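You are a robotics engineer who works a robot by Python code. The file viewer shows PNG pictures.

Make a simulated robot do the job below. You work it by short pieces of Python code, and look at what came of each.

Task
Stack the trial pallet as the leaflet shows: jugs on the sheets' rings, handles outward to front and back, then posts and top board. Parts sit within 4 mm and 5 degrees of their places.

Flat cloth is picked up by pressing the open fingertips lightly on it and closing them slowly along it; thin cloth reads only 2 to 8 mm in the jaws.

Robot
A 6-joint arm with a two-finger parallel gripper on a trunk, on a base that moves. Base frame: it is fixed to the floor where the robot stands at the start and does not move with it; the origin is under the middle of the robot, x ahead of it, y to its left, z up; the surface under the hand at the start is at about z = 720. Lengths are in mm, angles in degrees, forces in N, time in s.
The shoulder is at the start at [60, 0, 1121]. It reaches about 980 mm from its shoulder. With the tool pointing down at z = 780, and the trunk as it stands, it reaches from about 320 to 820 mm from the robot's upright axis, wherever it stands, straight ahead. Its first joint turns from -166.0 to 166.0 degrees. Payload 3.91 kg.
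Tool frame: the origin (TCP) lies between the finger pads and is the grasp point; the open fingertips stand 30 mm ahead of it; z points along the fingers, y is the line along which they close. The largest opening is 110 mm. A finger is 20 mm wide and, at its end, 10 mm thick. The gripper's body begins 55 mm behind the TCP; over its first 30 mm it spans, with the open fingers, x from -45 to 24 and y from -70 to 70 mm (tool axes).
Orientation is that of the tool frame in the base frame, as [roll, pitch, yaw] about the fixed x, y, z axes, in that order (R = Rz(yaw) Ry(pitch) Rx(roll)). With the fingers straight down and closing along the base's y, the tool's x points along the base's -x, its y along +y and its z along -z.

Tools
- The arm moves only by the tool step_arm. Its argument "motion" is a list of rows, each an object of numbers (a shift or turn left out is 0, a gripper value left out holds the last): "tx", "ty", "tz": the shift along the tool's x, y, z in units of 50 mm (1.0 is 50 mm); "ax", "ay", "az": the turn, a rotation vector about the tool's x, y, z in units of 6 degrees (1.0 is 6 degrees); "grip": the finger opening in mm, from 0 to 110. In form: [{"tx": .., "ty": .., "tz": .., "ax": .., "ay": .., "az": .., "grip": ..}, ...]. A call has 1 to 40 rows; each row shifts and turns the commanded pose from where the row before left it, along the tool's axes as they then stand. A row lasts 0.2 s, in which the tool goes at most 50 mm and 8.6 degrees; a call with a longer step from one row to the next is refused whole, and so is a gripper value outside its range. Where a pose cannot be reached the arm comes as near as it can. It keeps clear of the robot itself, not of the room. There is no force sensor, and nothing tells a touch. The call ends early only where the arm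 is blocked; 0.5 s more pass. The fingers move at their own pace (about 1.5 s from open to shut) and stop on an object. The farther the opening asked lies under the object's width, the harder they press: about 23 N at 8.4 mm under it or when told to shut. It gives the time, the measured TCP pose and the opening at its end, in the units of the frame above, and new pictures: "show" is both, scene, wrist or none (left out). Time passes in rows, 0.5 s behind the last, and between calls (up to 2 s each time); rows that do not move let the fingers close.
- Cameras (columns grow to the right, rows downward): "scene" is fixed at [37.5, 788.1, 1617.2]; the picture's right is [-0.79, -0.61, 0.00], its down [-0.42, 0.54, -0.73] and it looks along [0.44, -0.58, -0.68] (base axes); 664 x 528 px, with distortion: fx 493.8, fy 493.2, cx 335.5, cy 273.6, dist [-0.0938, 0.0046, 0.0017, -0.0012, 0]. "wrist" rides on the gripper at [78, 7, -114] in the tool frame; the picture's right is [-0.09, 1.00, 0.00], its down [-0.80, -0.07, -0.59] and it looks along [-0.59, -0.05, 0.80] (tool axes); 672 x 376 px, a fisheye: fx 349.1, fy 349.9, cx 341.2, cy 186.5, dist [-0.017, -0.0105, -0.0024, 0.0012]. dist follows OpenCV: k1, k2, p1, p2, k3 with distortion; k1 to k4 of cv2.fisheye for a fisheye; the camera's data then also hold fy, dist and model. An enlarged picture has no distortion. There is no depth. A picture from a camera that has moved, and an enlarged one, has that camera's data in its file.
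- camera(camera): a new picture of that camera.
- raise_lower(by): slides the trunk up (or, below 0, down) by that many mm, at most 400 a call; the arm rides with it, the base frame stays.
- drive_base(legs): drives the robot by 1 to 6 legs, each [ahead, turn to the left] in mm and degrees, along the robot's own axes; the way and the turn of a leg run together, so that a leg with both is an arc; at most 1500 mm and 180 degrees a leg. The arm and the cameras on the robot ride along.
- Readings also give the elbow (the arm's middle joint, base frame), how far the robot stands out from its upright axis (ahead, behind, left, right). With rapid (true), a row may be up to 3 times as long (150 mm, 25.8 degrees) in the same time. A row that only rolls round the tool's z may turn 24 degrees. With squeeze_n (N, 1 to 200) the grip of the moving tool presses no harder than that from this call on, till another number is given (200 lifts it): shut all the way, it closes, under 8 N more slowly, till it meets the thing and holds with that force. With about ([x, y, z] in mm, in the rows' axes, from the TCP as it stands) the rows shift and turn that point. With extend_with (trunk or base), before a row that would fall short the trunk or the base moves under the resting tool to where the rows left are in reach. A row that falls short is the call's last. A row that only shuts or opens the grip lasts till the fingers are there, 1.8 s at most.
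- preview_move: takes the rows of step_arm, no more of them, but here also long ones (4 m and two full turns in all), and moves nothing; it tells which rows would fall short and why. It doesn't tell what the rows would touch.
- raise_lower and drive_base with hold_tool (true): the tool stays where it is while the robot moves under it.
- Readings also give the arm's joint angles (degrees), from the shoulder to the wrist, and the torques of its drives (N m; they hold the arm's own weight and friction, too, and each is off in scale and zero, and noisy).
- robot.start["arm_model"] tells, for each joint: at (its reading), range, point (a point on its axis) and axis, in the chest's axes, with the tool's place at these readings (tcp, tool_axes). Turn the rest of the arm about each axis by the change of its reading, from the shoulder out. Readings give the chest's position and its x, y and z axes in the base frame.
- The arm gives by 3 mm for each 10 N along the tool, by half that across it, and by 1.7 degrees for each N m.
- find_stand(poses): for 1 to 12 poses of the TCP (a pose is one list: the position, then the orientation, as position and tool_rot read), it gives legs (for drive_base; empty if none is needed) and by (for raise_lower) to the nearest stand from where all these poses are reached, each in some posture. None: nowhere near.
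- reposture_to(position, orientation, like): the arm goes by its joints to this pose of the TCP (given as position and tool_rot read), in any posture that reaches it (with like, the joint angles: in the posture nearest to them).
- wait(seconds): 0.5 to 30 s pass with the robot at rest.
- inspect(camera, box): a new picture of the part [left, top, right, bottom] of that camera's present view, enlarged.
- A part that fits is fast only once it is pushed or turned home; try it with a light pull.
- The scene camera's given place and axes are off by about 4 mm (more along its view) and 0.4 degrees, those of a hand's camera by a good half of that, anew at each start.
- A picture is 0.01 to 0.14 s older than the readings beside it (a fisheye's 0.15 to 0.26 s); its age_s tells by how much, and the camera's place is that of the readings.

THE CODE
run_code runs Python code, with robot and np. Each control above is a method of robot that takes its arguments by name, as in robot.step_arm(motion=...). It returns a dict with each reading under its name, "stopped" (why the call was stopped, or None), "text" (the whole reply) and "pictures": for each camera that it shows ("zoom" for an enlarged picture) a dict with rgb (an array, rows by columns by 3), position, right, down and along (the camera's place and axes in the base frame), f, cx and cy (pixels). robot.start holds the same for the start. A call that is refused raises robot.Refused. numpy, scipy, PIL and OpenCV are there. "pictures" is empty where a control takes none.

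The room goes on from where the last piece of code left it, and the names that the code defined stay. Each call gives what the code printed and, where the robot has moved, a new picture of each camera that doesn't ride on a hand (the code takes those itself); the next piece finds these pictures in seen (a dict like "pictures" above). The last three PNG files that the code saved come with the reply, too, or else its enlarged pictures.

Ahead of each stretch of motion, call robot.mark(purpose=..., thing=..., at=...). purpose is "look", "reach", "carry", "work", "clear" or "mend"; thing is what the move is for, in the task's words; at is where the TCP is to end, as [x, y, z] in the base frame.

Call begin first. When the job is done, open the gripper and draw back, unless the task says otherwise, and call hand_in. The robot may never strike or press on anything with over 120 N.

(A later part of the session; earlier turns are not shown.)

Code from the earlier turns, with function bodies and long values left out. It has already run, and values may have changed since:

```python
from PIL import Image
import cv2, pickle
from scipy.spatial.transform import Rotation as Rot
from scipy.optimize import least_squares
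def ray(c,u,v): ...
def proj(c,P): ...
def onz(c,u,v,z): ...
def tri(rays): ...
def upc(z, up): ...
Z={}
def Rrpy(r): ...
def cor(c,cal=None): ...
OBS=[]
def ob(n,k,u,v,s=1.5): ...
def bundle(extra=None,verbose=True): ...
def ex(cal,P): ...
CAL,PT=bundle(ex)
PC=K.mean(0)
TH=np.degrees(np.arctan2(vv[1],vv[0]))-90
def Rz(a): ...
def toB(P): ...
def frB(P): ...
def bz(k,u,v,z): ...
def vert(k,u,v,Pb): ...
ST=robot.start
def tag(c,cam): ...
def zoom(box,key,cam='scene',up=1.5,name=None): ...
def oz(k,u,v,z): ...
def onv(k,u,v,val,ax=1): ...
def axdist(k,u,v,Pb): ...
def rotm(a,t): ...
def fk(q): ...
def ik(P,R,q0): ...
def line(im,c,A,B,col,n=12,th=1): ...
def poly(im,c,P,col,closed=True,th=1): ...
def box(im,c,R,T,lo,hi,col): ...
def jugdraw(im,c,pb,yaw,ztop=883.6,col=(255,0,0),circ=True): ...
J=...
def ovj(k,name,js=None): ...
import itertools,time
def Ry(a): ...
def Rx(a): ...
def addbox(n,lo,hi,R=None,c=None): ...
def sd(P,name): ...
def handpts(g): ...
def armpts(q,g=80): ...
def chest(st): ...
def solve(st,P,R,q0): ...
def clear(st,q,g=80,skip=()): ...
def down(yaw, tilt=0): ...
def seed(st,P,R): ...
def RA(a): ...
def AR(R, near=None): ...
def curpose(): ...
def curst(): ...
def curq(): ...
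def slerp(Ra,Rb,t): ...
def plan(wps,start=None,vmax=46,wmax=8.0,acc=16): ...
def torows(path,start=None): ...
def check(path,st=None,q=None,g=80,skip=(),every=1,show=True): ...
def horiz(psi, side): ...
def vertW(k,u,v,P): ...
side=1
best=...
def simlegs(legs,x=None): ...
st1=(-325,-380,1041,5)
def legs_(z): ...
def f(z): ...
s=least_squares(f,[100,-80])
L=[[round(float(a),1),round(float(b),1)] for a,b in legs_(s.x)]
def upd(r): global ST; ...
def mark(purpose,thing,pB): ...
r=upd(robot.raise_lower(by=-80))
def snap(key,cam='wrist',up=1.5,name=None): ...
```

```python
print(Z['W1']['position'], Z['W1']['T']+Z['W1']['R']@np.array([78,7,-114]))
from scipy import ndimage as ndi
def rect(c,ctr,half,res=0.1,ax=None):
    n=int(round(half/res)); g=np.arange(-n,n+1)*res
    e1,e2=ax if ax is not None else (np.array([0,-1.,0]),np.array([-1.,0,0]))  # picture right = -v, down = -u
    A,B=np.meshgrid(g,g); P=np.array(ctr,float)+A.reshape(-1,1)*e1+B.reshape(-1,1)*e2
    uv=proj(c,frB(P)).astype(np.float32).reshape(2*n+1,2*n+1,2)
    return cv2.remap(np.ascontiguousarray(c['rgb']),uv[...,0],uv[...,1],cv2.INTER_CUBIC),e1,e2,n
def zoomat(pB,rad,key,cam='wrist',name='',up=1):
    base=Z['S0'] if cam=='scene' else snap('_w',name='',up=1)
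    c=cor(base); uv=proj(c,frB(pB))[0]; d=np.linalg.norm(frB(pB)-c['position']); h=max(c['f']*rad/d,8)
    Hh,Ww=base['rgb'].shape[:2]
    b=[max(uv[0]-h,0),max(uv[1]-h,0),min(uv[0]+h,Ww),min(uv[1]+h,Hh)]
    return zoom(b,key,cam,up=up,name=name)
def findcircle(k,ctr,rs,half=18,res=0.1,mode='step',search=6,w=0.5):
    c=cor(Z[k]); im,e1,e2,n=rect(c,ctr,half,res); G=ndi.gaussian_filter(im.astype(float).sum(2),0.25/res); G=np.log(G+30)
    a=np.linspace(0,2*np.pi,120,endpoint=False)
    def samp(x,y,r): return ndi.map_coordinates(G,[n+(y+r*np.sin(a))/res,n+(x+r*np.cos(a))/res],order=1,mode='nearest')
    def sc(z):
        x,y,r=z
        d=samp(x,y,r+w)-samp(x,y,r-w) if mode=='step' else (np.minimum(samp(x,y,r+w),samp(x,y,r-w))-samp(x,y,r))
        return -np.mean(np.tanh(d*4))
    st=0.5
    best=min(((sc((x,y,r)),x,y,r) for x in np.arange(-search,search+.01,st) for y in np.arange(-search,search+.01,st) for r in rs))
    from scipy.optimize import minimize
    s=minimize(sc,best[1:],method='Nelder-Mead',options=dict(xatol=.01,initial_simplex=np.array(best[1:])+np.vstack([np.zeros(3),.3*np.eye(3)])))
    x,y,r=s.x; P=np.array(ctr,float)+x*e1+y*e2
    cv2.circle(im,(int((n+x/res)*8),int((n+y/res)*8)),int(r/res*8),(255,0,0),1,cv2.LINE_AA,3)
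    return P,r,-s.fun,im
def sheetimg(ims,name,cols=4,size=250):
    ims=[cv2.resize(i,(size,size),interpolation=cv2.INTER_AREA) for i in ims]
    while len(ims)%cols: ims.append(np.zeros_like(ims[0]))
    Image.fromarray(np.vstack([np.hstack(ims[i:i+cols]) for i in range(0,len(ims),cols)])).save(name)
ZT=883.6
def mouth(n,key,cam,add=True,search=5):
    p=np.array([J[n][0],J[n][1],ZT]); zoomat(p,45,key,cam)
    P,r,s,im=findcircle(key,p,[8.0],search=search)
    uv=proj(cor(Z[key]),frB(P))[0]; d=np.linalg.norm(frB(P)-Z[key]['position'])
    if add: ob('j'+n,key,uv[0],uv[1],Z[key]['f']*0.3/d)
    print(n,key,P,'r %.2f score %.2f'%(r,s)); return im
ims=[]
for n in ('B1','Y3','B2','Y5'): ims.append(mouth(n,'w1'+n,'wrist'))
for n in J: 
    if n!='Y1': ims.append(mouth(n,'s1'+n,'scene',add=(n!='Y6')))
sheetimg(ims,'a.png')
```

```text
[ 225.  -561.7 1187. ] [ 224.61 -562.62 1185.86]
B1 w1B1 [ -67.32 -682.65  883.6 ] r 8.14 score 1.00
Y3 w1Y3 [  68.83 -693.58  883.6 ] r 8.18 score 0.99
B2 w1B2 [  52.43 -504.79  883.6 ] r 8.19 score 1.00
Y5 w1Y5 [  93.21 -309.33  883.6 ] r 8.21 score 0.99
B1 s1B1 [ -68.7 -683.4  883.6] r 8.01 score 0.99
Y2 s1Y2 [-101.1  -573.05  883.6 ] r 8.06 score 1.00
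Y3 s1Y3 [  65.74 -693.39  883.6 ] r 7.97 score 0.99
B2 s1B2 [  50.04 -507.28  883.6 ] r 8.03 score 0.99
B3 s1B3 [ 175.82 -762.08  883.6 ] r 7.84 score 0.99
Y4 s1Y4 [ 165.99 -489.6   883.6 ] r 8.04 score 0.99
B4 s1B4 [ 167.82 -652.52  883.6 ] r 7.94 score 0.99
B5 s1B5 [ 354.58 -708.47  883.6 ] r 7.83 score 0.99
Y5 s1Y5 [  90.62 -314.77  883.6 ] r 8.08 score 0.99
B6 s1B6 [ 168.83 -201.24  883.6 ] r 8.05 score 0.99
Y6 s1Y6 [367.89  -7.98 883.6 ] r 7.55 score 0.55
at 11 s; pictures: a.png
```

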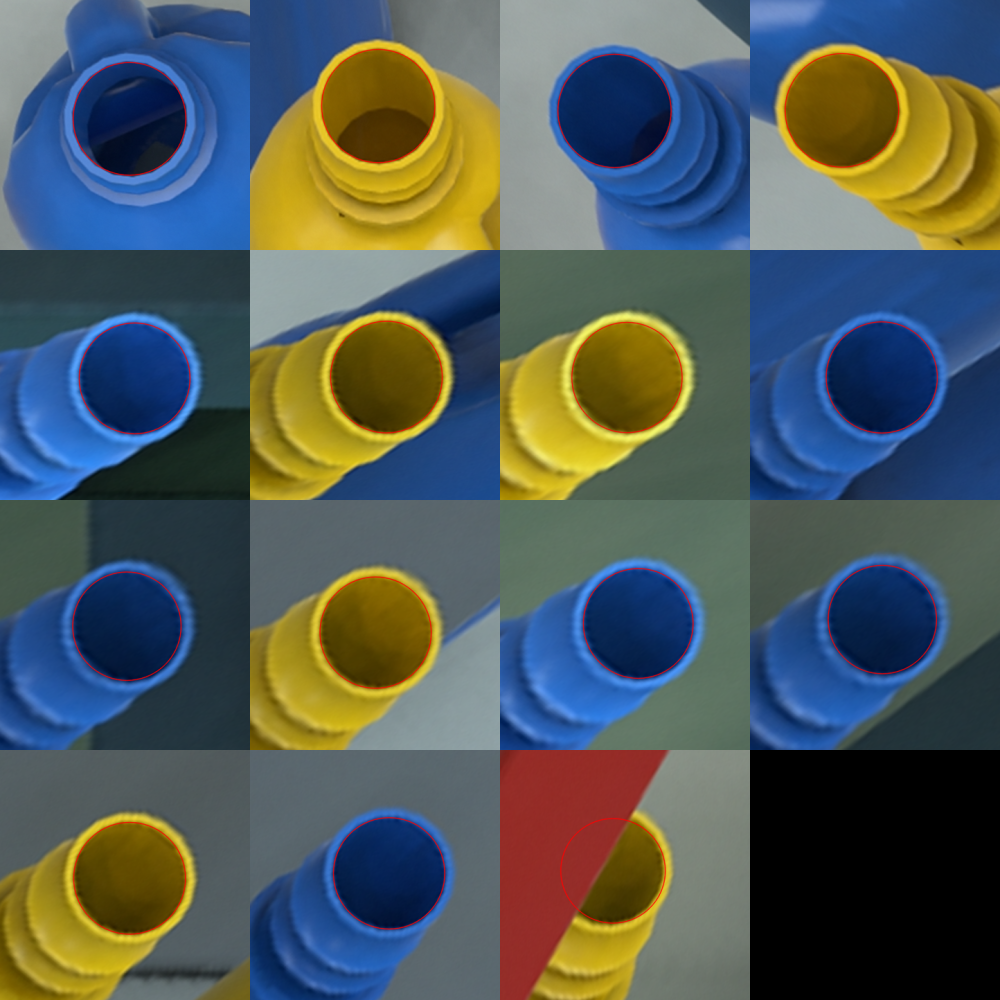

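```python
CMD=[*curpose()]   # my running estimate of the commanded pose (bench frame)
LOG=[]
def go(wps,chk=True,skip=(),g=80,squeeze=None,dry=False,tail=None,blend=0.3,**kw):
    global CMD
    path=plan(wps,start=tuple(CMD),**kw)
    if tail: path=path+[(path[-1][0],path[-1][1],t) for t in tail]
    if chk: check(path,g=g,skip=skip)
    rows=torows(path,start=tuple(CMD))
    if dry:
        print(robot.preview_move(motion=rows[:40])['text'][:600]); return path
    for i in range(0,len(rows),40):
        a=dict(motion=rows[i:i+40])
        if squeeze: a['squeeze_n']=squeeze
        r=upd(robot.step_arm(**a))
        if r['stopped']: print('STOPPED',r['text']); CMD=[*curpose()]; return r
    p,R=curpose(); Pt,Rt=path[-1][:2]
    e=p-Pt; er=np.degrees(Rot.from_matrix(R@Rt.T).as_rotvec()); print('  read-cmd',e,er)
    LOG.append((Pt,Rt,p,R))
    CMD=[Pt+blend*e,slerp(Rt,R,blend)]
    return r
def grip(g,squeeze=None):
    a=dict(motion=[dict(grip=g)])
    if squeeze: a['squeeze_n']=squeeze
    return upd(robot.step_arm(**a))
wp=[dict(p=(15,-400,1070),R=down(178),r=200,g=60),dict(p=(-60,0,1030),R=down(165))]
p=go(wp,dry=True)
```

```text
rows 19 ikerr 0.0 minclear (np.float64(223.3), 'post3', 105) @ 14 
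 qmin [-50.  -7. 110.   0.  53. -54.] qmax [ 54.  15. 131.   0.  59.  72.] qend [-50.  15. 110.   0.  55.  72.] dqmax [8. 4. 4. 0. 1. 9.]
every row is in reach
at 11 s; pictures: scene
```

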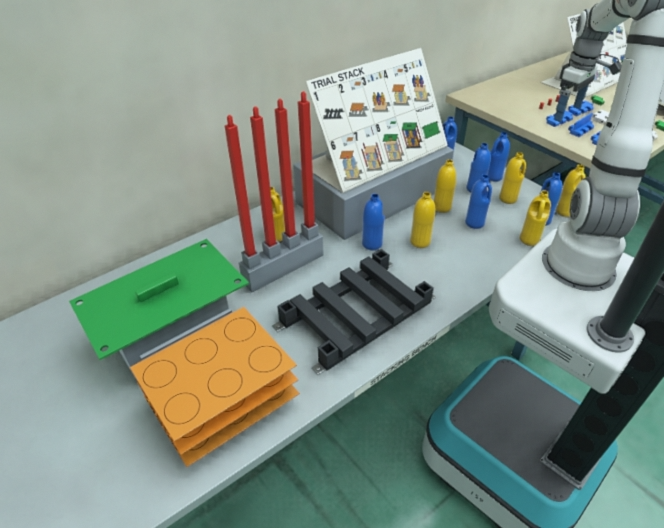

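```python
wp[0]['g']=24
go(wp,chk=False)
snap('W2')
zoomat((0,0,765),200,'w2pal',name='b.png',up=1.5)
zoomat(CMD[0]+[0,0,50],130,'s2grip',cam='scene',name='c.png',up=1.5)
```

```text
t 15.1 stopped None pB [ -59.74   -0.43 1030.4 ] ang [165.05  -0.     0.2 ] grip 23.7 q [-50.4  15.2 109.9  -0.2  54.9  71.6]
  read-cmd [ 0.26 -0.43  0.4 ] [-0.05 -0.19  0.05]
at 15 s; pictures: scene, W2.png, b.png, c.png
```

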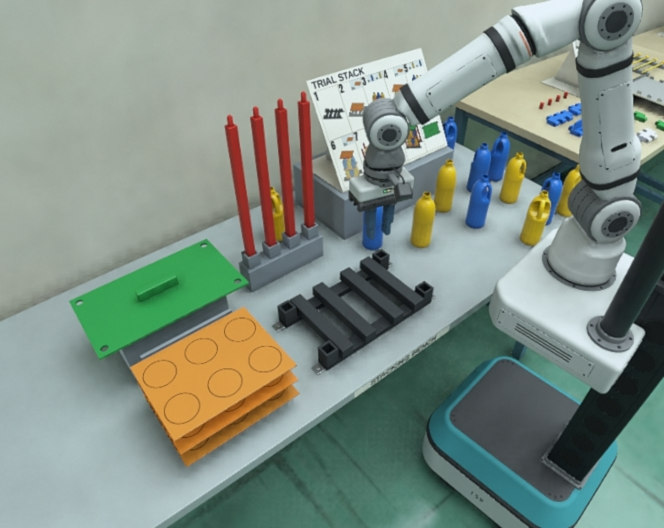

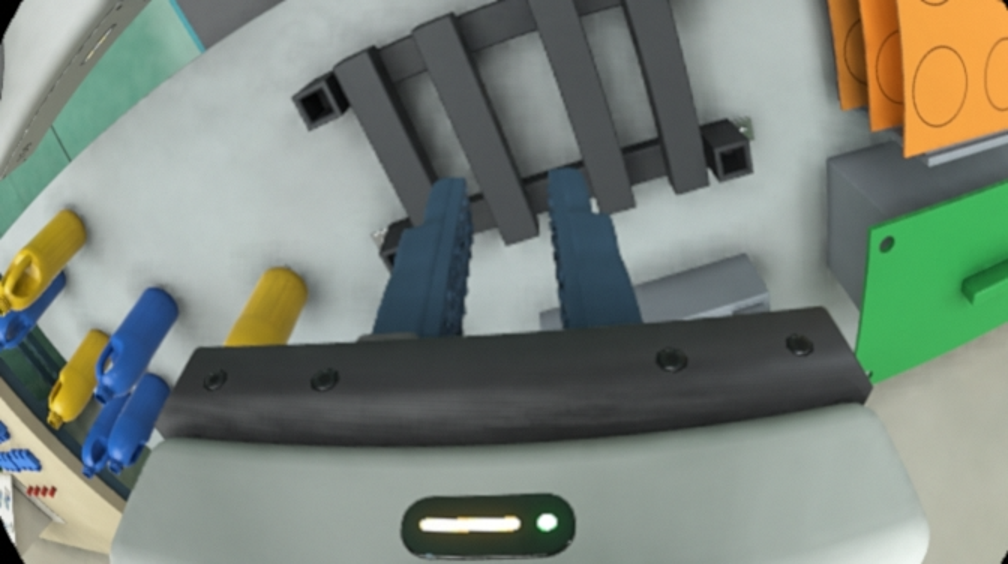

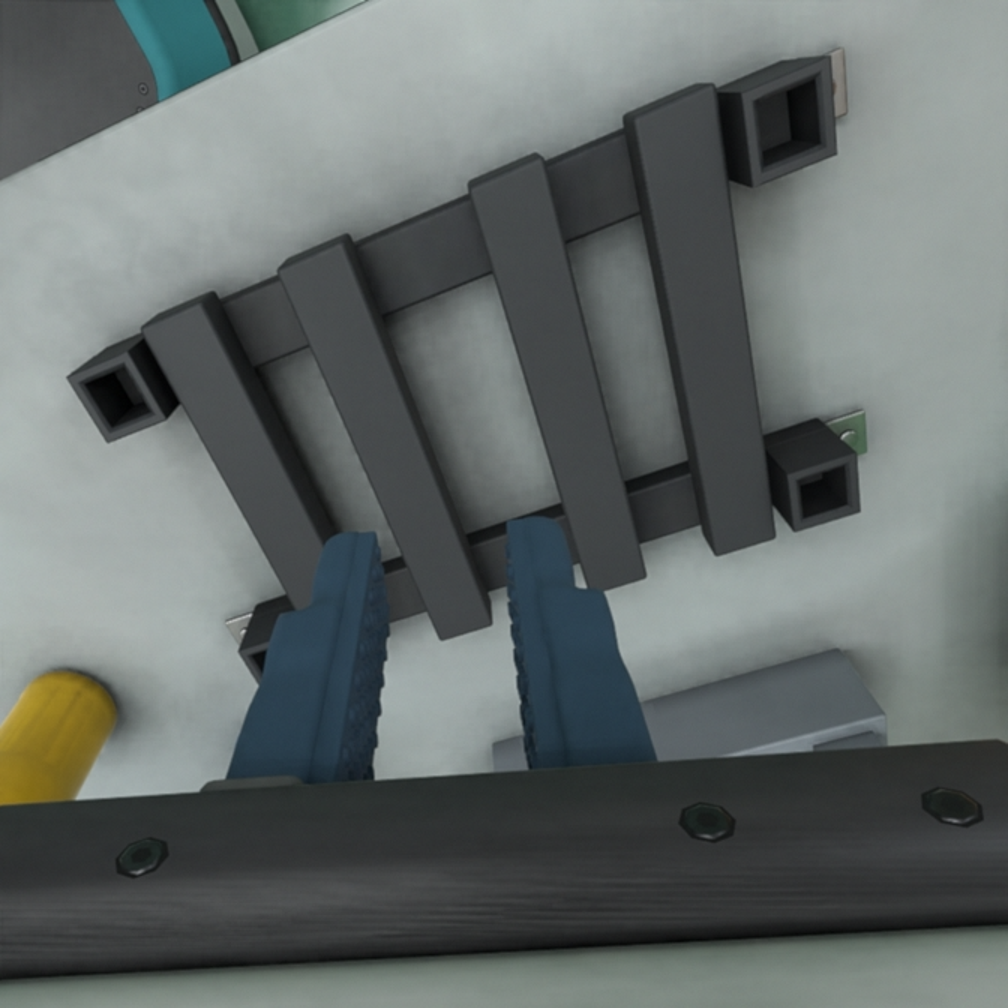

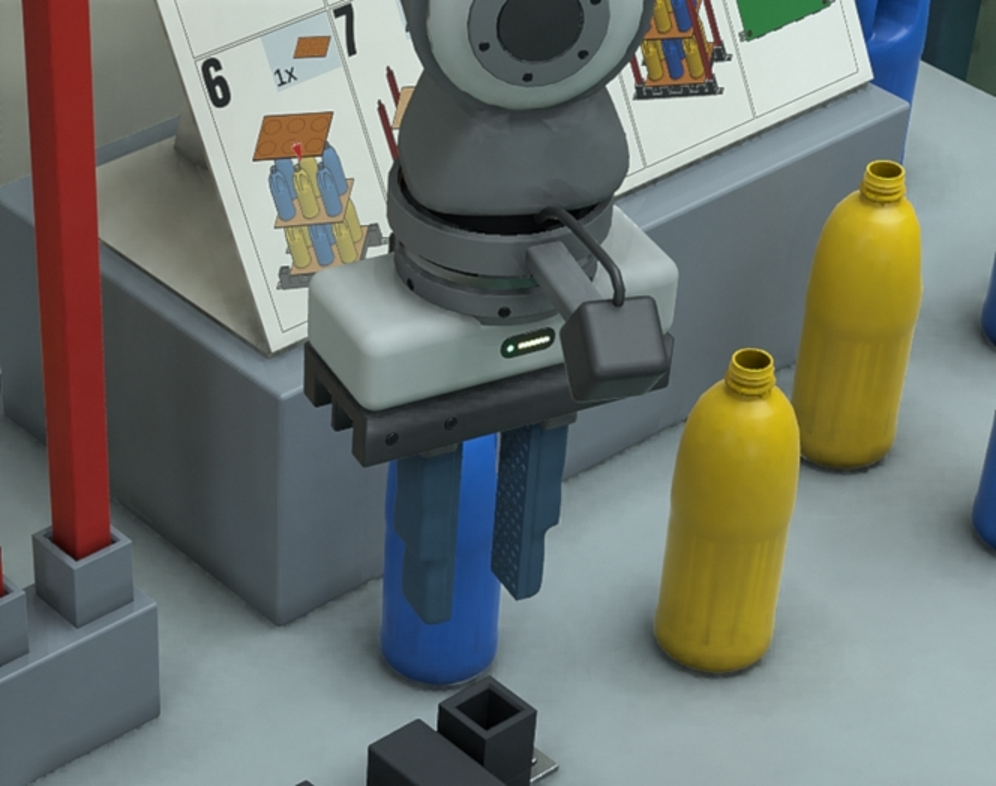

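```python
SK={'NL':(-77.5,148),'NR':(-77.5,-148),'FL':(77.5,148),'FR':(77.5,-148)}
def findsq(k,ctr,h0=10.5,half=24,res=0.1,search=6,w=0.6,sign=1):
    c=cor(Z[k]); im,e1,e2,n=rect(c,ctr,half,res); G=np.log(ndi.gaussian_filter(im.astype(float).sum(2),0.2/res)+30)
    t=np.linspace(-.8,.8,25)
    def samp(x,y,h):
        xs=np.r_[x+h*t,x+h*t,x+h+0*t,x-h+0*t]; ys=np.r_[y+h+0*t,y-h+0*t,y+h*t,y+h*t]
        return ndi.map_coordinates(G,[n+ys/res,n+xs/res],order=1,mode='nearest')
    def sc(z): return -np.mean(np.tanh(4*sign*(samp(z[0],z[1],z[2]+w)-samp(z[0],z[1],z[2]-w))))
    best=min((sc((x,y,h0)),x,y,h0) for x in np.arange(-search,search+.01,.4) for y in np.arange(-search,search+.01,.4))
    from scipy.optimize import minimize
    s=minimize(sc,best[1:],method='Nelder-Mead',options=dict(xatol=.01,initial_simplex=np.array(best[1:])+np.vstack([np.zeros(3),.3*np.eye(3)])))
    x,y,h=s.x; im=np.clip(im*2.0,0,255).astype(np.uint8)
    cv2.rectangle(im,(int(n+(x-h)/res),int(n+(y-h)/res)),(int(n+(x+h)/res),int(n+(y+h)/res)),(255,0,0),1)
    return np.array(ctr,float)+x*e1+y*e2,h,-s.fun,im
def addob(n,key,P,smm=0.3):
    uv=proj(cor(Z[key]),frB(P))[0]; d=np.linalg.norm(frB(P)-Z[key]['position']); ob(n,key,uv[0],uv[1],Z[key]['f']*smm/d)
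ims=[];tmp=[]
for cam,ns in(('wrist',('NL','NR','FL')),('scene',SK)):
    for n in ns:
        p=(*SK[n],769.8);key=cam[0]+'2k'+n; zoomat(p,50,key,cam); P,h,s,im=findsq(key,p); print(key,P,round(h,2),round(s,2)); ims.append(im); tmp.append(('k'+n,key,P))
RG={'a':(11.3,300.3),'b':(11.3,386.8),'c':(11.3,473.3),'d':(-81.1,300.3),'e':(-81.1,386.8),'f':(-81.1,473.3)}
for cam,ns in(('wrist','abd'),('scene','abdf')):
    for n in ns:
        p=(*RG[n],862);key=cam[0]+'2r'+n; zoomat(p,60,key,cam); P,r,s,im=findcircle(key,p,[31.2],half=42,res=0.15,mode='line',w=1.2); print(key,P,round(r,2),round(s,2)); ims.append(im); tmp.append(('r'+n,key,P))
sheetimg(ims,'a.png',cols=5,size=200)
zoom([200,200,480,376],'w2body','wrist',name='b.png')
```

```text
w2kNL [-75.81 145.   769.8 ] 10.89 0.86
w2kNR [ -75.55 -151.16  769.8 ] 10.75 0.98
w2kFL [ 80.65 145.85 769.8 ] 10.95 0.96
s2kNL [-77.86 148.06 769.8 ] 10.76 0.99
s2kNR [ -77.93 -149.23  769.8 ] 10.77 0.99
s2kFL [ 78.65 148.75 769.8 ] 10.75 0.99
s2kFR [  78.45 -148.25  769.8 ] 10.74 0.99
w2ra [ 12.55 296.69 862.  ] 30.7 0.95
w2rb [ 12.62 383.45 862.  ] 30.76 0.95
w2rd [-79.71 296.36 862.  ] 30.66 0.99
s2ra [ 11.48 300.   862.  ] 30.63 0.99
s2rb [ 11.63 386.36 862.  ] 30.63 0.99
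s2rd [-80.62 299.66 862.  ] 30.63 0.99
s2rf [-80.64 472.73 862.  ] 30.67 0.99
at 15 s; pictures: a.png, b.png
```

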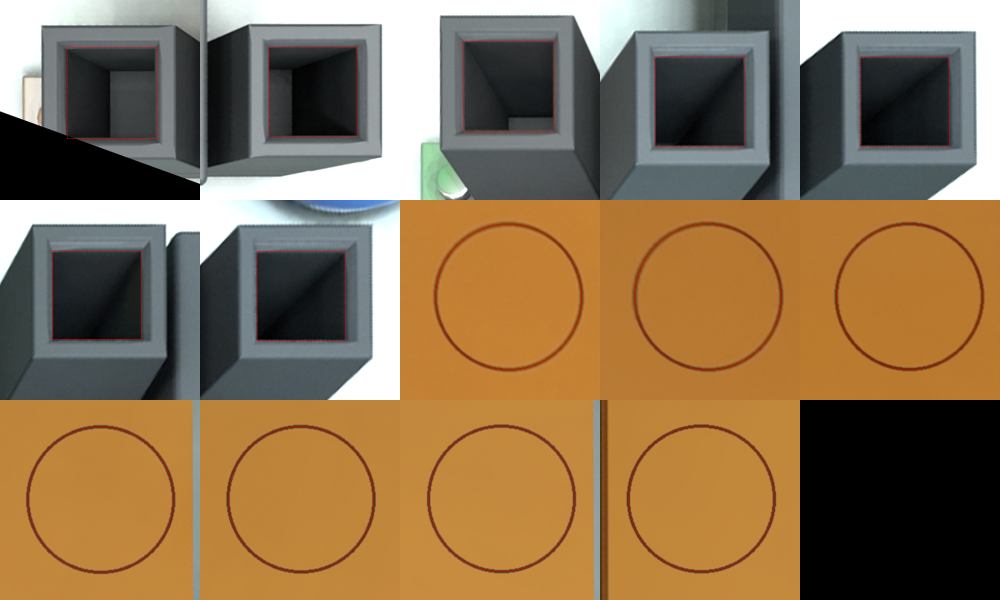

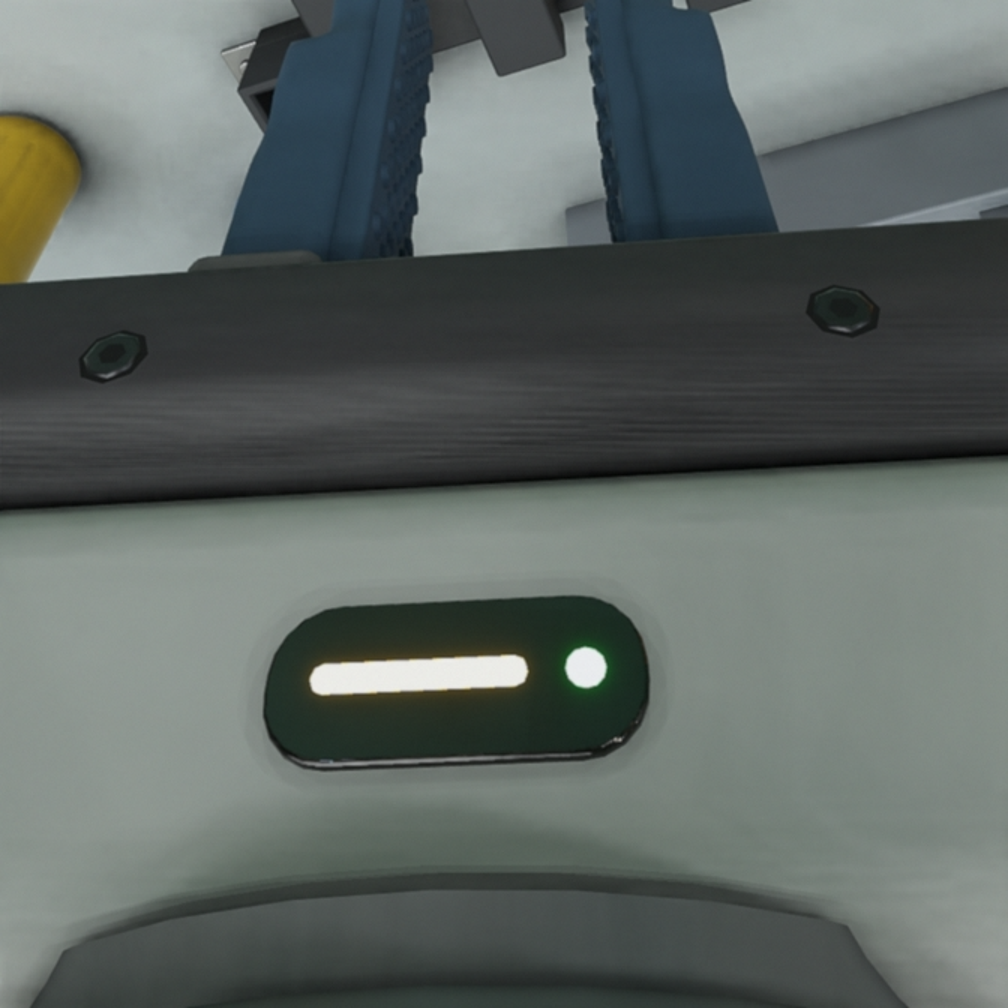

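```python
def findsq(k,ctr,h0=15.8,half=24,res=0.1,search=5,w=0.45,gain=2.0):
    c=cor(Z[k]); im,e1,e2,n=rect(c,ctr,half,res); G=np.log(ndi.gaussian_filter(im.astype(float).sum(2),0.15/res)+30)
    t=np.linspace(-.8,.8,25)
    def samp(x,y,h):
        xs=np.r_[x+h0*t,x+h0*t,x+h+0*t,x-h+0*t]; ys=np.r_[y+h+0*t,y-h+0*t,y+h0*t,y+h0*t]
        return ndi.map_coordinates(G,[n+ys/res,n+xs/res],order=1,mode='nearest').reshape(4,-1)
    def sc(z): return -np.mean(np.sqrt(np.abs(np.median(samp(z[0],z[1],z[2]+w)-samp(z[0],z[1],z[2]-w),axis=1))+1e-6))
    best=min((sc((x,y,h0)),x,y,h0) for x in np.arange(-search,search+.01,.3) for y in np.arange(-search,search+.01,.3))
    from scipy.optimize import minimize
    s=minimize(sc,best[1:],method='Nelder-Mead',options=dict(xatol=.01,initial_simplex=np.array(best[1:])+np.vstack([np.zeros(3),.2*np.eye(3)])))
    x,y,h=s.x; im=np.clip(im*gain,0,255).astype(np.uint8)
    cv2.rectangle(im,(int(round(n+(x-h)/res)),int(round(n+(y-h)/res))),(int(round(n+(x+h)/res)),int(round(n+(y+h)/res))),(255,0,0),2)
    return np.array(ctr,float)+x*e1+y*e2,h,-s.fun,im
tmp=[t for t in tmp if t[0][0]=='r'];ims=[]
for key in ['w2kNR','w2kFL','s2kNL','s2kNR','s2kFL','s2kFR']:
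    n=key[3:];P,h,s,im=findsq(key,(*SK[n],769.8)); print(key,P,round(h,2),round(s,2)); ims.append(im); tmp.append(('k'+n,key,P))
sheetimg(ims,'a.png',cols=3,size=330)
zoom([120,225,240,280],'w2scL','wrist',name='',up=1);zoom([430,205,550,260],'w2scR','wrist',name='',up=1)
Image.fromarray(np.hstack([Z['w2scL']['rgb'],Z['w2scR']['rgb']])).save('b.png');print(Z['w2scL']['rgb'].shape)
zoomat(CMD[0]+[0,0,40],70,'s2gripz',cam='scene',name='c.png',up=1.5);
```

```text
w2kNR [ -75.03 -151.86  769.8 ] 15.91 0.83
w2kFL [ 81.75 146.45 769.8 ] 16.11 0.8
s2kNL [-77.15 147.23 769.8 ] 15.99 0.74
s2kNR [ -76.94 -150.36  769.8 ] 16.01 0.8
s2kFL [ 79.7  147.93 769.8 ] 16.05 0.83
s2kFR [  79.59 -149.42  769.8 ] 16.06 0.72
(672, 672, 3)
at 15 s; pictures: a.png, b.png, c.png
```

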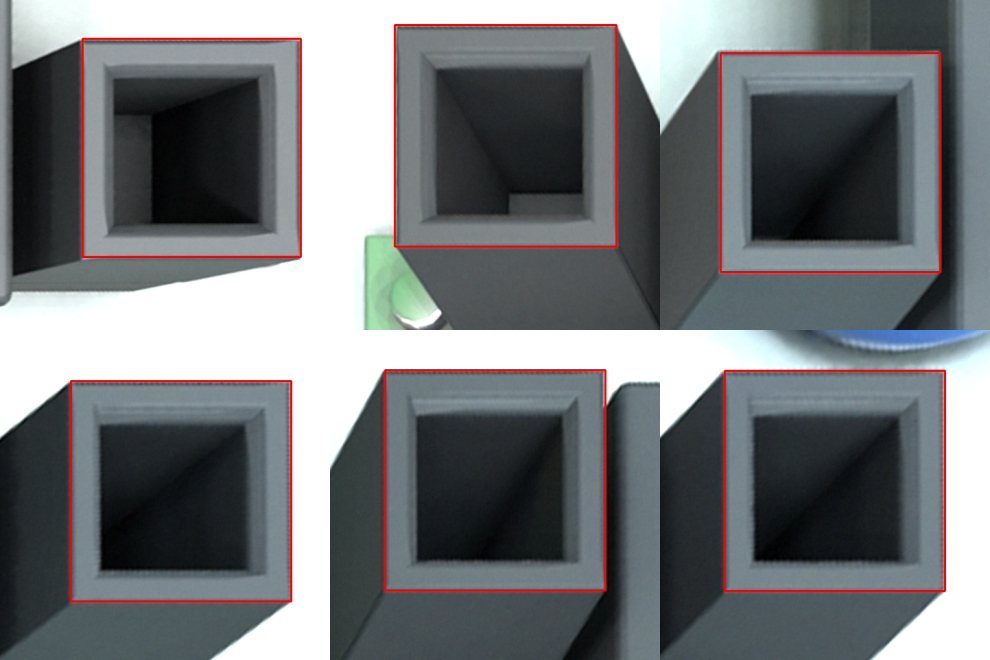

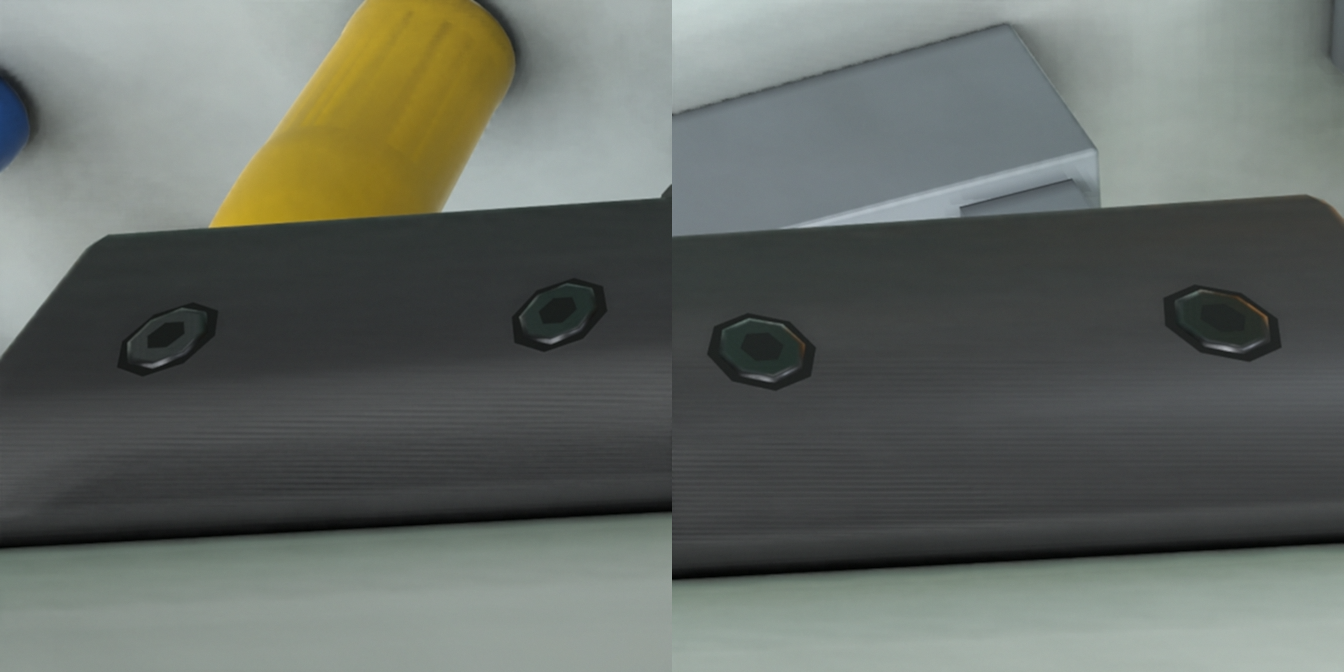

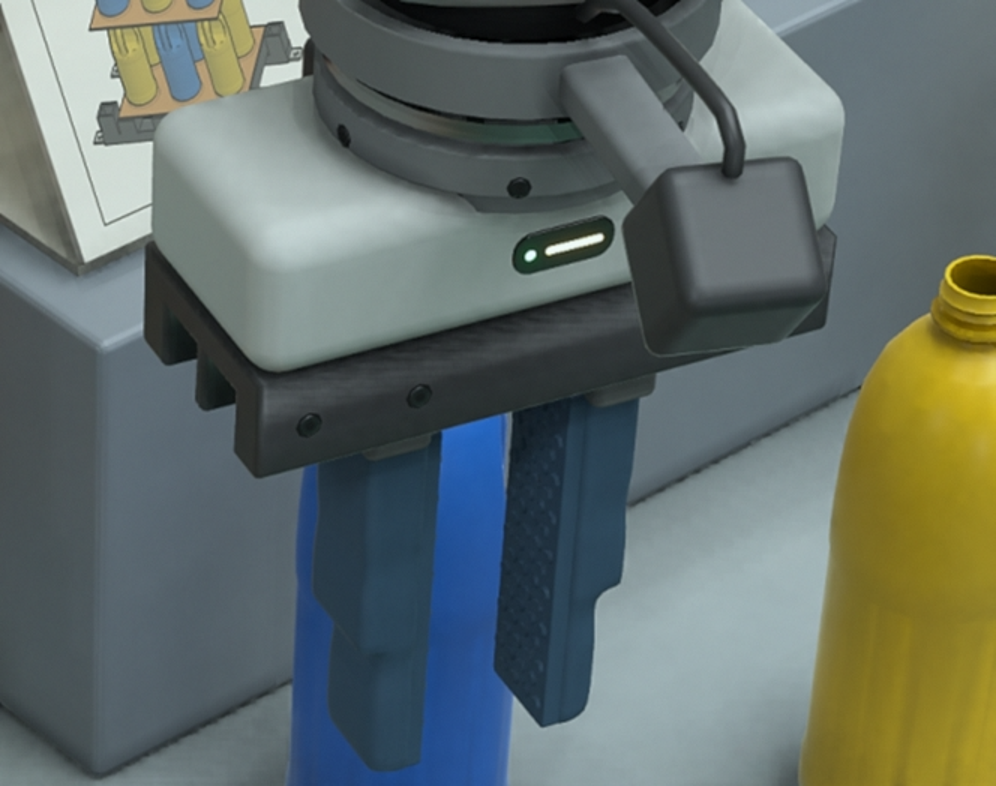

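```python
for k in('W0','W1','W2'):
    c=Z[k];print(k,c['R'].T@(c['position']-c['T']),c['R'].T@c['right']*100,c['R'].T@c['down']*100,c['R'].T@c['along']*100)
print(Z['w2pal']['position'],Z['W2']['position'],Z['w2scL']['position'])
r=robot.camera(camera='wrist');print({k:v for k,v in r.items() if k!='pictures'})
```

```text
W0 [  78.      8.5  -114.39] [-8.8  99.61  0.12] [-80.15  -7.01 -59.39] [-59.15  -5.34  80.45]
W1 [  77.74    7.96 -115.14] [-8.71 99.63 -0.16] [-80.12  -7.1  -59.42] [-59.21  -5.05  80.42]
W2 [  76.87    7.86 -113.27] [-8.84 99.61 -0.01] [-80.07  -7.11 -59.49] [-59.26  -5.24  80.38]
[ 378.   172.3 1143.4] [ 378.   172.3 1143.4] [ 378.   172.3 1143.4]
{'stopped': None, 'text': 'taken', 'taken': ''}
at 15 s; pictures: none, as the robot has not moved
```

```python
MP=np.array([77.8,7.4,-114.2]); MR=Rot.from_matrix(np.array([[-.0878,.9962,0],[-.8011,-.0707,-.5943],[-.5921,-.0521,.8042]]).T).as_matrix()
STN={}
def axes(c): return np.stack([c['right'],c['down'],c['along']],1)
def mkstn(sid,base,R,T,cmd=None):
    CR=Rot.from_matrix(axes(base)).as_matrix(); R2=CR@MR.T; Rs=[R,R2]
    if cmd is not None: Rs.append(Rz(TH)@cmd[1])
    Rf=Rot.from_matrix(np.array(Rs)).mean().as_matrix()
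    Ts=[T,np.array(base['position'])-Rf@MP]
    if cmd is not None: Ts.append(frB(cmd[0]))
    STN[sid]=dict(R=Rf,T=np.mean(Ts,0),CR=CR,d=np.zeros(6))
for i in range(3): mkstn(i,Z['W%d'%i],Z['W%d'%i]['R'],Z['W%d'%i]['T'],LOG[-1][:2] if i==2 else None)
for k in Z: Z[k]['stn']=int(k[1]) if k[1].isdigit() else 2
SID=2; STN_t={ST['time_s']:2}
def station():
    global SID
    if ST['time_s'] not in STN_t:
        SID+=1; STN_t[ST['time_s']]=SID
        b=robot.camera(camera='wrist')['pictures']['wrist']
        p,R=curpose(); okc=np.linalg.norm(CMD[0]-p)<2.0
        mkstn(SID,b,Rrpy(ST['tool_rot']),np.array(ST['position']),tuple(CMD) if okc else None)
    return SID
def tag(c,cam):
    c['kind']='wrist' if cam=='wrist' else 'scene'; c['stn']=station(); c['grip']=ST['grip_width']; return c
def rv(d): return Rot.from_rotvec(np.radians(d)).as_matrix()
def spose(sid,d=None):
    s=STN[sid]; d=s['d'] if d is None else d; return rv(d[3:])@s['R'],s['T']+d[:3]
def tpose():
    R,T=spose(station()); return toB(T),Rz(-TH)@R
def cor(c,cal=None,d=None):
    cal=CAL if cal is None else cal; o=dict(c)
    if c['kind']=='scene': o['position']=np.array(c['position'])+cal[:3]; M=rv(cal[3:6])
    else:
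        R,T=spose(c['stn'],d); o['position']=T+R@(MP+cal[6:9]); M=R@rv(cal[9:12])@MR@STN[c['stn']]['CR'].T
    for k in('right','down','along'): o[k]=M@np.array(c[k])
    return o
# the observations in tmp were made with the old cor(): convert with the old model
def cor_old(c):
    d=dict(c)
    if c['kind']=='scene': dp=CAL[0:3]; dr=CAL[3:6]
    else: dp=c['R']@CAL[6:9]; dr=c['R']@CAL[9:12]
    d['position']=np.array(c['position'])+dp
    for k in('right','down','along'): d[k]=rv(dr)@np.array(c[k])
    return d
OBS=[o if o[1] not in('s0pal','w0pal','s0jug','w0jug','s0sheet','w0sheet','s0board') else (*o[:4],2.0) for o in OBS]
for n,key,P in tmp:
    uv=proj(cor_old(Z[key]),frB(P))[0]; d=np.linalg.norm(frB(P)-Z[key]['position']); ob(n,key,uv[0],uv[1],Z[key]['f']*0.25/d)
TOB=[('Sm2','w2scL',167,337,2),('Sm1','w2scL',559,313,2),('Sp1','w2scR',762-672,349,2),('Sp2','w2scR',1222-672,321,2),('led','w2body',586,667,2),
     ('Sp2','s2gripz',309,425,1.5),('Sp1','s2gripz',419,395,1.5),('led','s2gripz',530,256,1.5),
     ('tipLo','s0grip',272,735,3),('tipRi','s0grip',375,639,3)]
TP=np.array([23,-62,27,47,23,7,-88.])
def toolpts(t): return dict(Sm2=(t[0],-t[3],t[1]),Sm1=(t[0],-t[2],t[1]),Sp1=(t[0],t[2],t[1]),Sp2=(t[0],t[3],t[1]),led=tuple(t[4:7]),tipLo=(0,64,30),tipRi=(0,-55,30))
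def bundle(groups=('k','j','r'),verbose=True):
    global CAL,PT,TP
    from collections import Counter
    cnt=Counter(o[0] for o in OBS)
    names=sorted(n for n in cnt if len({(Z[o[1]]['kind'],Z[o[1]]['stn'] if Z[o[1]]['kind']=='wrist' else 0) for o in OBS if o[0]==n})>1 or n[0] in groups)
    P0=[]
    for n in names:
        rs=[ray(cor(Z[o[1]]),o[2],o[3]) for o in OBS if o[0]==n]
        if len({tuple(r[0].round()) for r in rs})>1: P0.append(tri(rs)[0])
        else: o,d=rs[0]; P0.append(o+d*({'k':770,'j':883.6,'r':862}.get(n[0],900)-o[2])/d[2])
    ix={n:i for i,n in enumerate(names)}
    sids=sorted({Z[o[1]]['stn'] for o in OBS if Z[o[1]]['kind']=='wrist'}|{Z[o[1]]['stn'] for o in TOB}); ns=len(sids)
    keys={o[1] for o in OBS if o[0] in ix}|{o[1] for o in TOB}
    light={k:{a:b for a,b in Z[k].items() if a!='rgb'} for k in keys}
    def f(x):
        cal=x[:12];tp=toolpts(x[12:19]);D=dict(zip(sids,x[19:19+6*ns].reshape(-1,6)));P=x[19+6*ns:].reshape(-1,3); r=[]
        cs={k:cor(light[k],cal,D.get(light[k]['stn'])) for k in keys}
        for n,k,u,v,s in OBS:
            if n in ix: r+=list((proj(cs[k],P[ix[n]])[0]-(u,v))/s)
        for n,k,u,v,s in TOB:
            R,T=spose(light[k]['stn'],D[light[k]['stn']]); r+=list((proj(cs[k],T+R@np.array(tp[n]))[0]-(u,v))/s)
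        r+=list(cal/np.array([4,4,4,.3,.3,.3,2,2,2,.2,.2,.2]))+[(x[12]-23)/1]
        r+=list((x[19:19+6*ns].reshape(-1,6)/np.array([.4,.4,.4,.07,.07,.07])).ravel())
        for pre in groups:
            zs=np.array([P[ix[n],2] for n in names if n[0]==pre]); r+=list((zs-zs.mean())/0.2)
        return np.array(r)
    s=least_squares(f,np.r_[CAL,TP,np.ravel([STN[i]['d'] for i in sids]),np.ravel(P0)],loss='soft_l1',f_scale=2,x_scale='jac',max_nfev=15)
    CAL=s.x[:12];TP=s.x[12:19]
    for i,d in zip(sids,s.x[19:19+6*ns].reshape(-1,6)): STN[i]['d']=d
    PT={n:toB(s.x[19+6*ns:].reshape(-1,3)[ix[n]]) for n in names}
    cov=np.linalg.inv(s.jac.T@s.jac)
    if verbose:
        print('cal',CAL,'\nsd ',np.sqrt(np.diag(cov))[:12],'rms',np.sqrt(np.mean(s.fun**2)),'tp',TP)
        for i in sids: print(i,STN[i]['d'])
    return s
t0=time.time();s=bundle();print(time.time()-t0)
for n in PT: print(n,PT[n])
```

```text
cal [ 1.83 -0.3  -1.87  0.18 -0.    0.39 -1.64 -0.09 -0.12 -0.06  0.08 -0.03] 
sd  [1.85 1.59 1.77 0.06 0.09 0.06 0.84 0.14 0.98 0.06 0.1  0.06] rms 0.5828031335142555 tp [ 22.35 -63.15  25.77  46.94  22.64   6.62 -87.07]
0 [-0.06 -0.45  0.34 -0.02 -0.05  0.  ]
1 [-0.27  0.23 -0.34 -0.01  0.05  0.02]
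2 [ 0.54  0.46  0.05  0.02  0.01 -0.02]
6.706460475921631
hNR [123.18 236.35 873.97]
jB1 [ -68.64 -684.35  884.26]
jB2 [  49.95 -508.41  884.24]
jB3 [ 176.13 -763.52  884.2 ]
jB4 [ 167.95 -653.82  884.22]
jB5 [ 354.93 -709.86  884.22]
jB6 [ 168.18 -202.43  884.22]
jY1 [ -88.02 -782.78  884.22]
jY2 [-101.19 -573.86  884.29]
jY3 [  66.3  -695.28  884.12]
jY4 [ 166.02 -491.02  884.18]
jY5 [  90.07 -315.82  884.27]
kFL [ 79.18 146.12 769.88]
kFR [  79.18 -150.99  769.96]
kNL [-77.67 145.25 769.79]
kNR [ -77.29 -151.92  769.93]
ra [ 11.63 297.6  860.68]
rb [ 11.6  384.3  860.83]
rd [-80.93 297.5  860.89]
rf [-80.94 470.62 860.8 ]
sBNR [-129.68  259.1   765.07]
sTFR [ 60.69 259.5  860.72]
at 15 s; pictures: none, as the robot has not moved
```

```python
def rebase(du,dv,da):
    global PC,TH,CMD,PT
    W={n:frB(p) for n,p in PT.items()}; cw=(frB(CMD[0]),Rz(TH)@CMD[1]); JW={n:frB([j[0],j[1],0]) for n,j in J.items()}
    PC=frB([du,dv,0]);TH+=da
    PT={n:toB(p) for n,p in W.items()}; CMD=[toB(cw[0]),Rz(-TH)@cw[1]]
    for n in J: J[n][:2]=list(toB(JW[n])[:2])
for n in J:
    if 'j'+n in PT: J[n][:2]=list(PT['j'+n][:2])
ZT=884.2
J['Y6'][:2]=list(bz('s0hid',369,276,ZT)[:2])
rebase(0.85,-2.9,0.1)
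for n in('kNL','kNR','kFL','kFR','ra','rb','rd','rf'):print(n,PT[n])
print('sheet edge',[bz('s0sheet',*a,860.8) for a in [(637,52),(867,305),(323,645),(129,320)]])
print('slat z by tri',[toB(tri([ray(cor(Z['s0pal']),*a),ray(cor(Z['w2pal']),*b)])[0]) for a,b in [((137,334),(774,537)),((194,303),(717,555)),((262,267),(646,577)),((412,184),(491,623)),((464,155),(440,639)),((826,362),(216,304)),((875,331),(142,330)),((764,401),(279,271)),((424,622),(716,95))]])
print('table z',toB(tri([ray(cor(Z['s0postbot']),295,765),ray(cor(Z['w2pal']),843,650)])[0]))
psi=15;Rh=horiz(psi,1);dz=Rh[:,2]
E1=np.array([-130.0,383,859.8]); G1=E1-8*dz
wp=[dict(p=(-150,200,960),R=slerp(CMD[1],Rh,.62),r=150),dict(p=G1-50*dz,R=Rh)]
p=go(wp,dry=True,g=24)
```

```text
kNL [-78.27 148.29 769.79]
kNR [ -78.4  -148.89  769.93]
kFL [ 78.59 148.88 769.88]
kFR [  78.07 -148.23  769.96]
ra [ 11.3  300.48 860.68]
rb [ 11.43 387.18 860.83]
rd [-81.25 300.54 860.89]
rf [-80.96 473.66 860.8 ]
sheet edge [array([ 59.47, 262.43, 860.8 ]), array([-130.51,  261.9 ,  860.8 ]), array([-129.85,  512.37,  860.8 ]), array([ 60.35, 512.73, 860.8 ])]
slat z by tri [array([100.48, 125.68, 759.26]), array([ 99.58,  95.97, 760.57]), array([100.25,  58.39, 759.16]), array([100.12, -28.44, 758.6 ]), array([ 98.8 , -58.37, 760.68]), array([-99.27, -91.06, 763.29]), array([ -99.1 , -125.97,  759.9 ]), array([-99.57, -57.75, 762.04]), array([-96.58, 126.45, 757.46])]
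table z [214.86 165.94 721.1 ]
rows 16 ikerr 112.4 minclear (np.float64(19.8), 'srack', 127) @ 12 
 qmin [-89.  15.   2. -84.  25.  74.] qmax [-51. 100. 117.  -1.  92. 172.] qend [-89. 100.   2. -84.  86. 172.] dqmax [ 4. 43. 69. 21. 31. 26.]
would fall short: row 7, 8, 9, 10, 11, 12, 13, 14, 15, 16 (row 7: joint 6 at its end (1 is at the shoulder); short by 4.0 mm and 1.0 degrees; another posture of the arm reaches the last pose; with extend_with the robot looks for a place from which the rows are in reach)
at 15 s; pictures: scene
```

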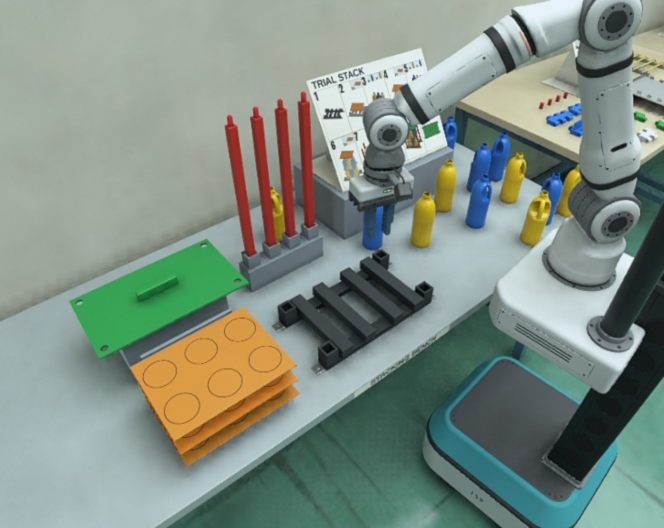

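```python
def fkB(q,st=None):
    Rc,tc=chest(st or curst()); _,p,R=fk(q); return Rc@p+tc,Rc@R
def jwp(qs,n=6,st=None):
    # waypoints along a smooth joint-space curve through the joint vectors qs (first = start, left out; last left out)
    from scipy.interpolate import make_interp_spline
    qs=np.array(qs,float); t=np.r_[0,np.cumsum(np.linalg.norm(np.diff(qs,axis=0),axis=1))]; sp=make_interp_spline(t/t[-1],qs,k=min(len(qs)-1,2))
    return [dict(zip('pR',fkB(sp(x),st)),r=500) for x in np.linspace(0,1,n+1)[1:-1]]
Rh=horiz(psi,-1);dz=Rh[:,2]
qe,e=solve(curst(),G1-50*dz,Rh,np.array([-86,79,52,-99,79,42]));print(qe,e)
wp=jwp([curq(),qe])+[dict(p=G1-50*dz,R=Rh)]
for w in wp: print(w['p'],w['R'][:,2])
p=go(wp,dry=True,g=24)
```

```text
[-89.22  79.9   51.22 -96.36  82.76  41.51] 4.189858446003404e-10
[-40.76  49.96 998.82] [ 0.18 -0.18 -0.97]
[-28.06 108.27 968.05] [ 0.41 -0.27 -0.87]
[-30.54 175.83 939.35] [ 0.65 -0.26 -0.71]
[-55.27 247.59 912.53] [ 0.85 -0.15 -0.5 ]
[-106.88  315.16  886.53] [ 0.97  0.03 -0.26]
[-186.02  367.99  859.8 ] [ 0.97  0.26 -0.  ]
rows 21 ikerr 0.0 minclear (np.float64(-18.4), 'srack', 144) @ 17 
 qmin [-89.  16.  51. -96.  55.  42.] qmax [-51.  80. 109.  -1.  83.  71.] qend [-89.  80.  51. -96.  83.  42.] dqmax [2. 4. 3. 6. 2. 2.]
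every row is in reach
at 15 s; pictures: scene
```

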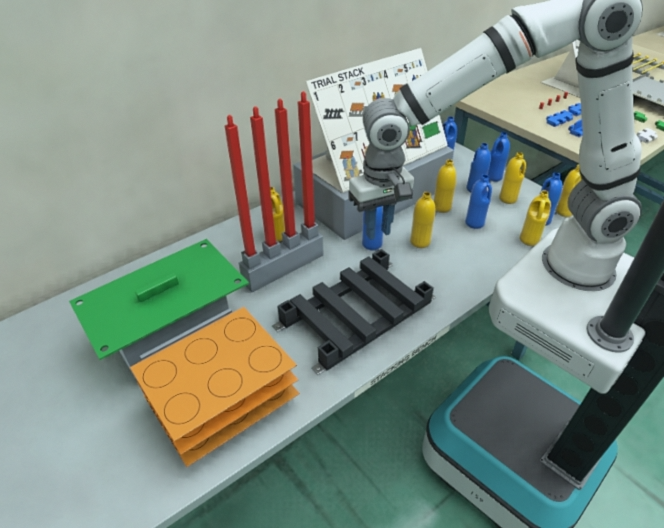

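```python
pos=[(-80,60,1005),(-103,122,978),(-128,186,950),(-155,250,920),(-182,312,890)]
for w,pp in zip(wp,pos): w['p']=pp
p=go(wp,dry=True,g=24)
Q,C=check(p,g=24,show=False)
if min(c[0] for c in C)>15:
    go(wp,chk=False)
    snap('W3'); zoomat(E1,110,'s3',cam='scene',name='b.png',up=1.5)
```

```text
rows 21 ikerr 0.0 minclear (np.float64(19.0), 'srack', 143) @ 14 
 qmin [-89.  16.  51. -96.  55.  42.] qmax [-51.  80. 109.  -1.  83.  72.] qend [-89.  80.  51. -96.  83.  42.] dqmax [3. 4. 4. 7. 2. 2.]
every row is in reach
t 19.6 stopped None pB [-187.15  369.57  860.2 ] ang [-146.57   89.68   71.52] grip 23.7 q [-89.4  79.9  51.  -96.2  82.8  41.7]
  read-cmd [-1.12  1.59  0.4 ] [ 0.26  0.17 -0.05]
at 20 s; pictures: scene, W3.png, b.png
```

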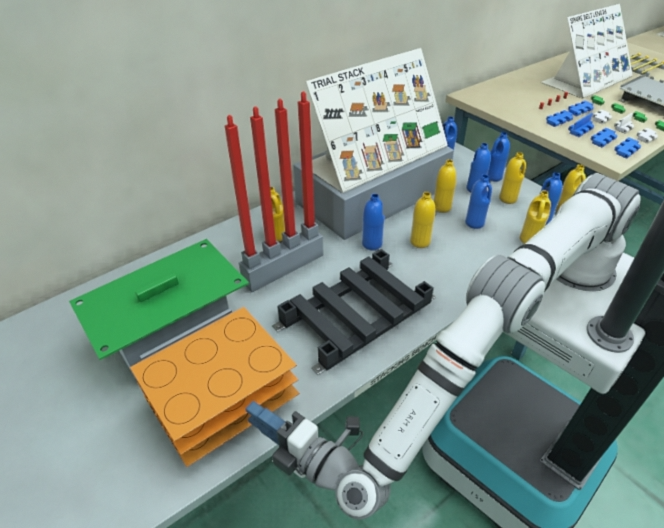

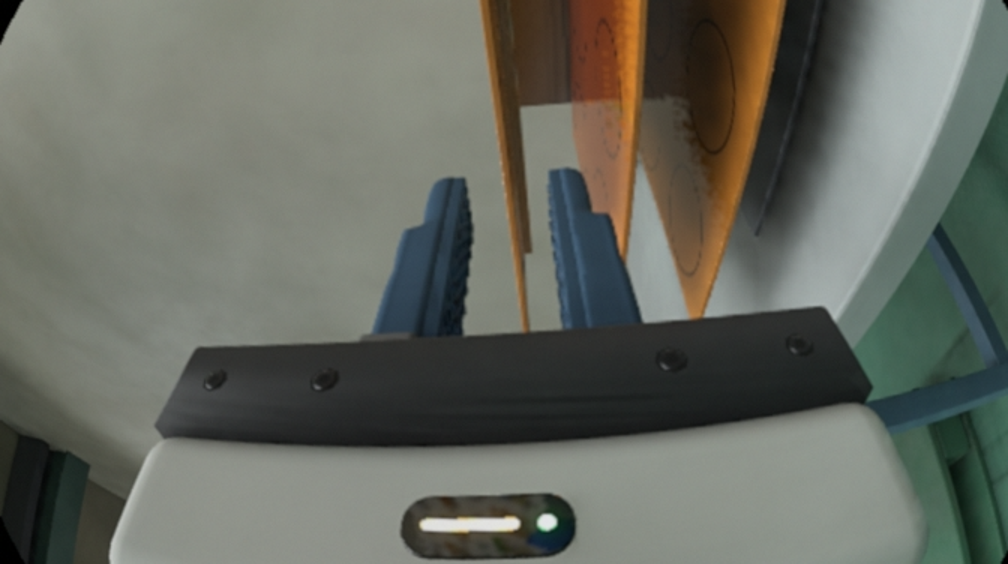

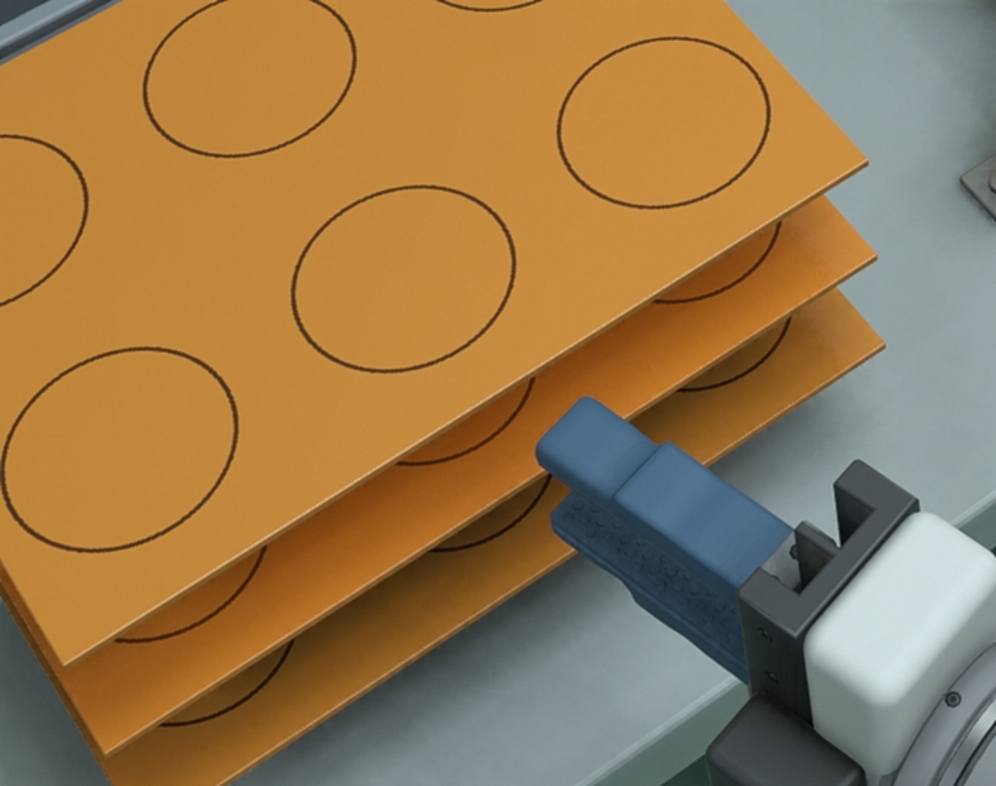

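```python
zoom([270,20,470,220],'w3a','wrist',name='a.png')
zoom([440,20,560,220],'w3b','wrist',name='b.png')
print(tpose())
```

```text
(array([-186.36,  369.4 ,  860.22]), array([[ 0.26, -0.  ,  0.97],
       [-0.97,  0.  ,  0.26],
       [-0.  , -1.  , -0.  ]]))
at 20 s; pictures: a.png, b.png
```

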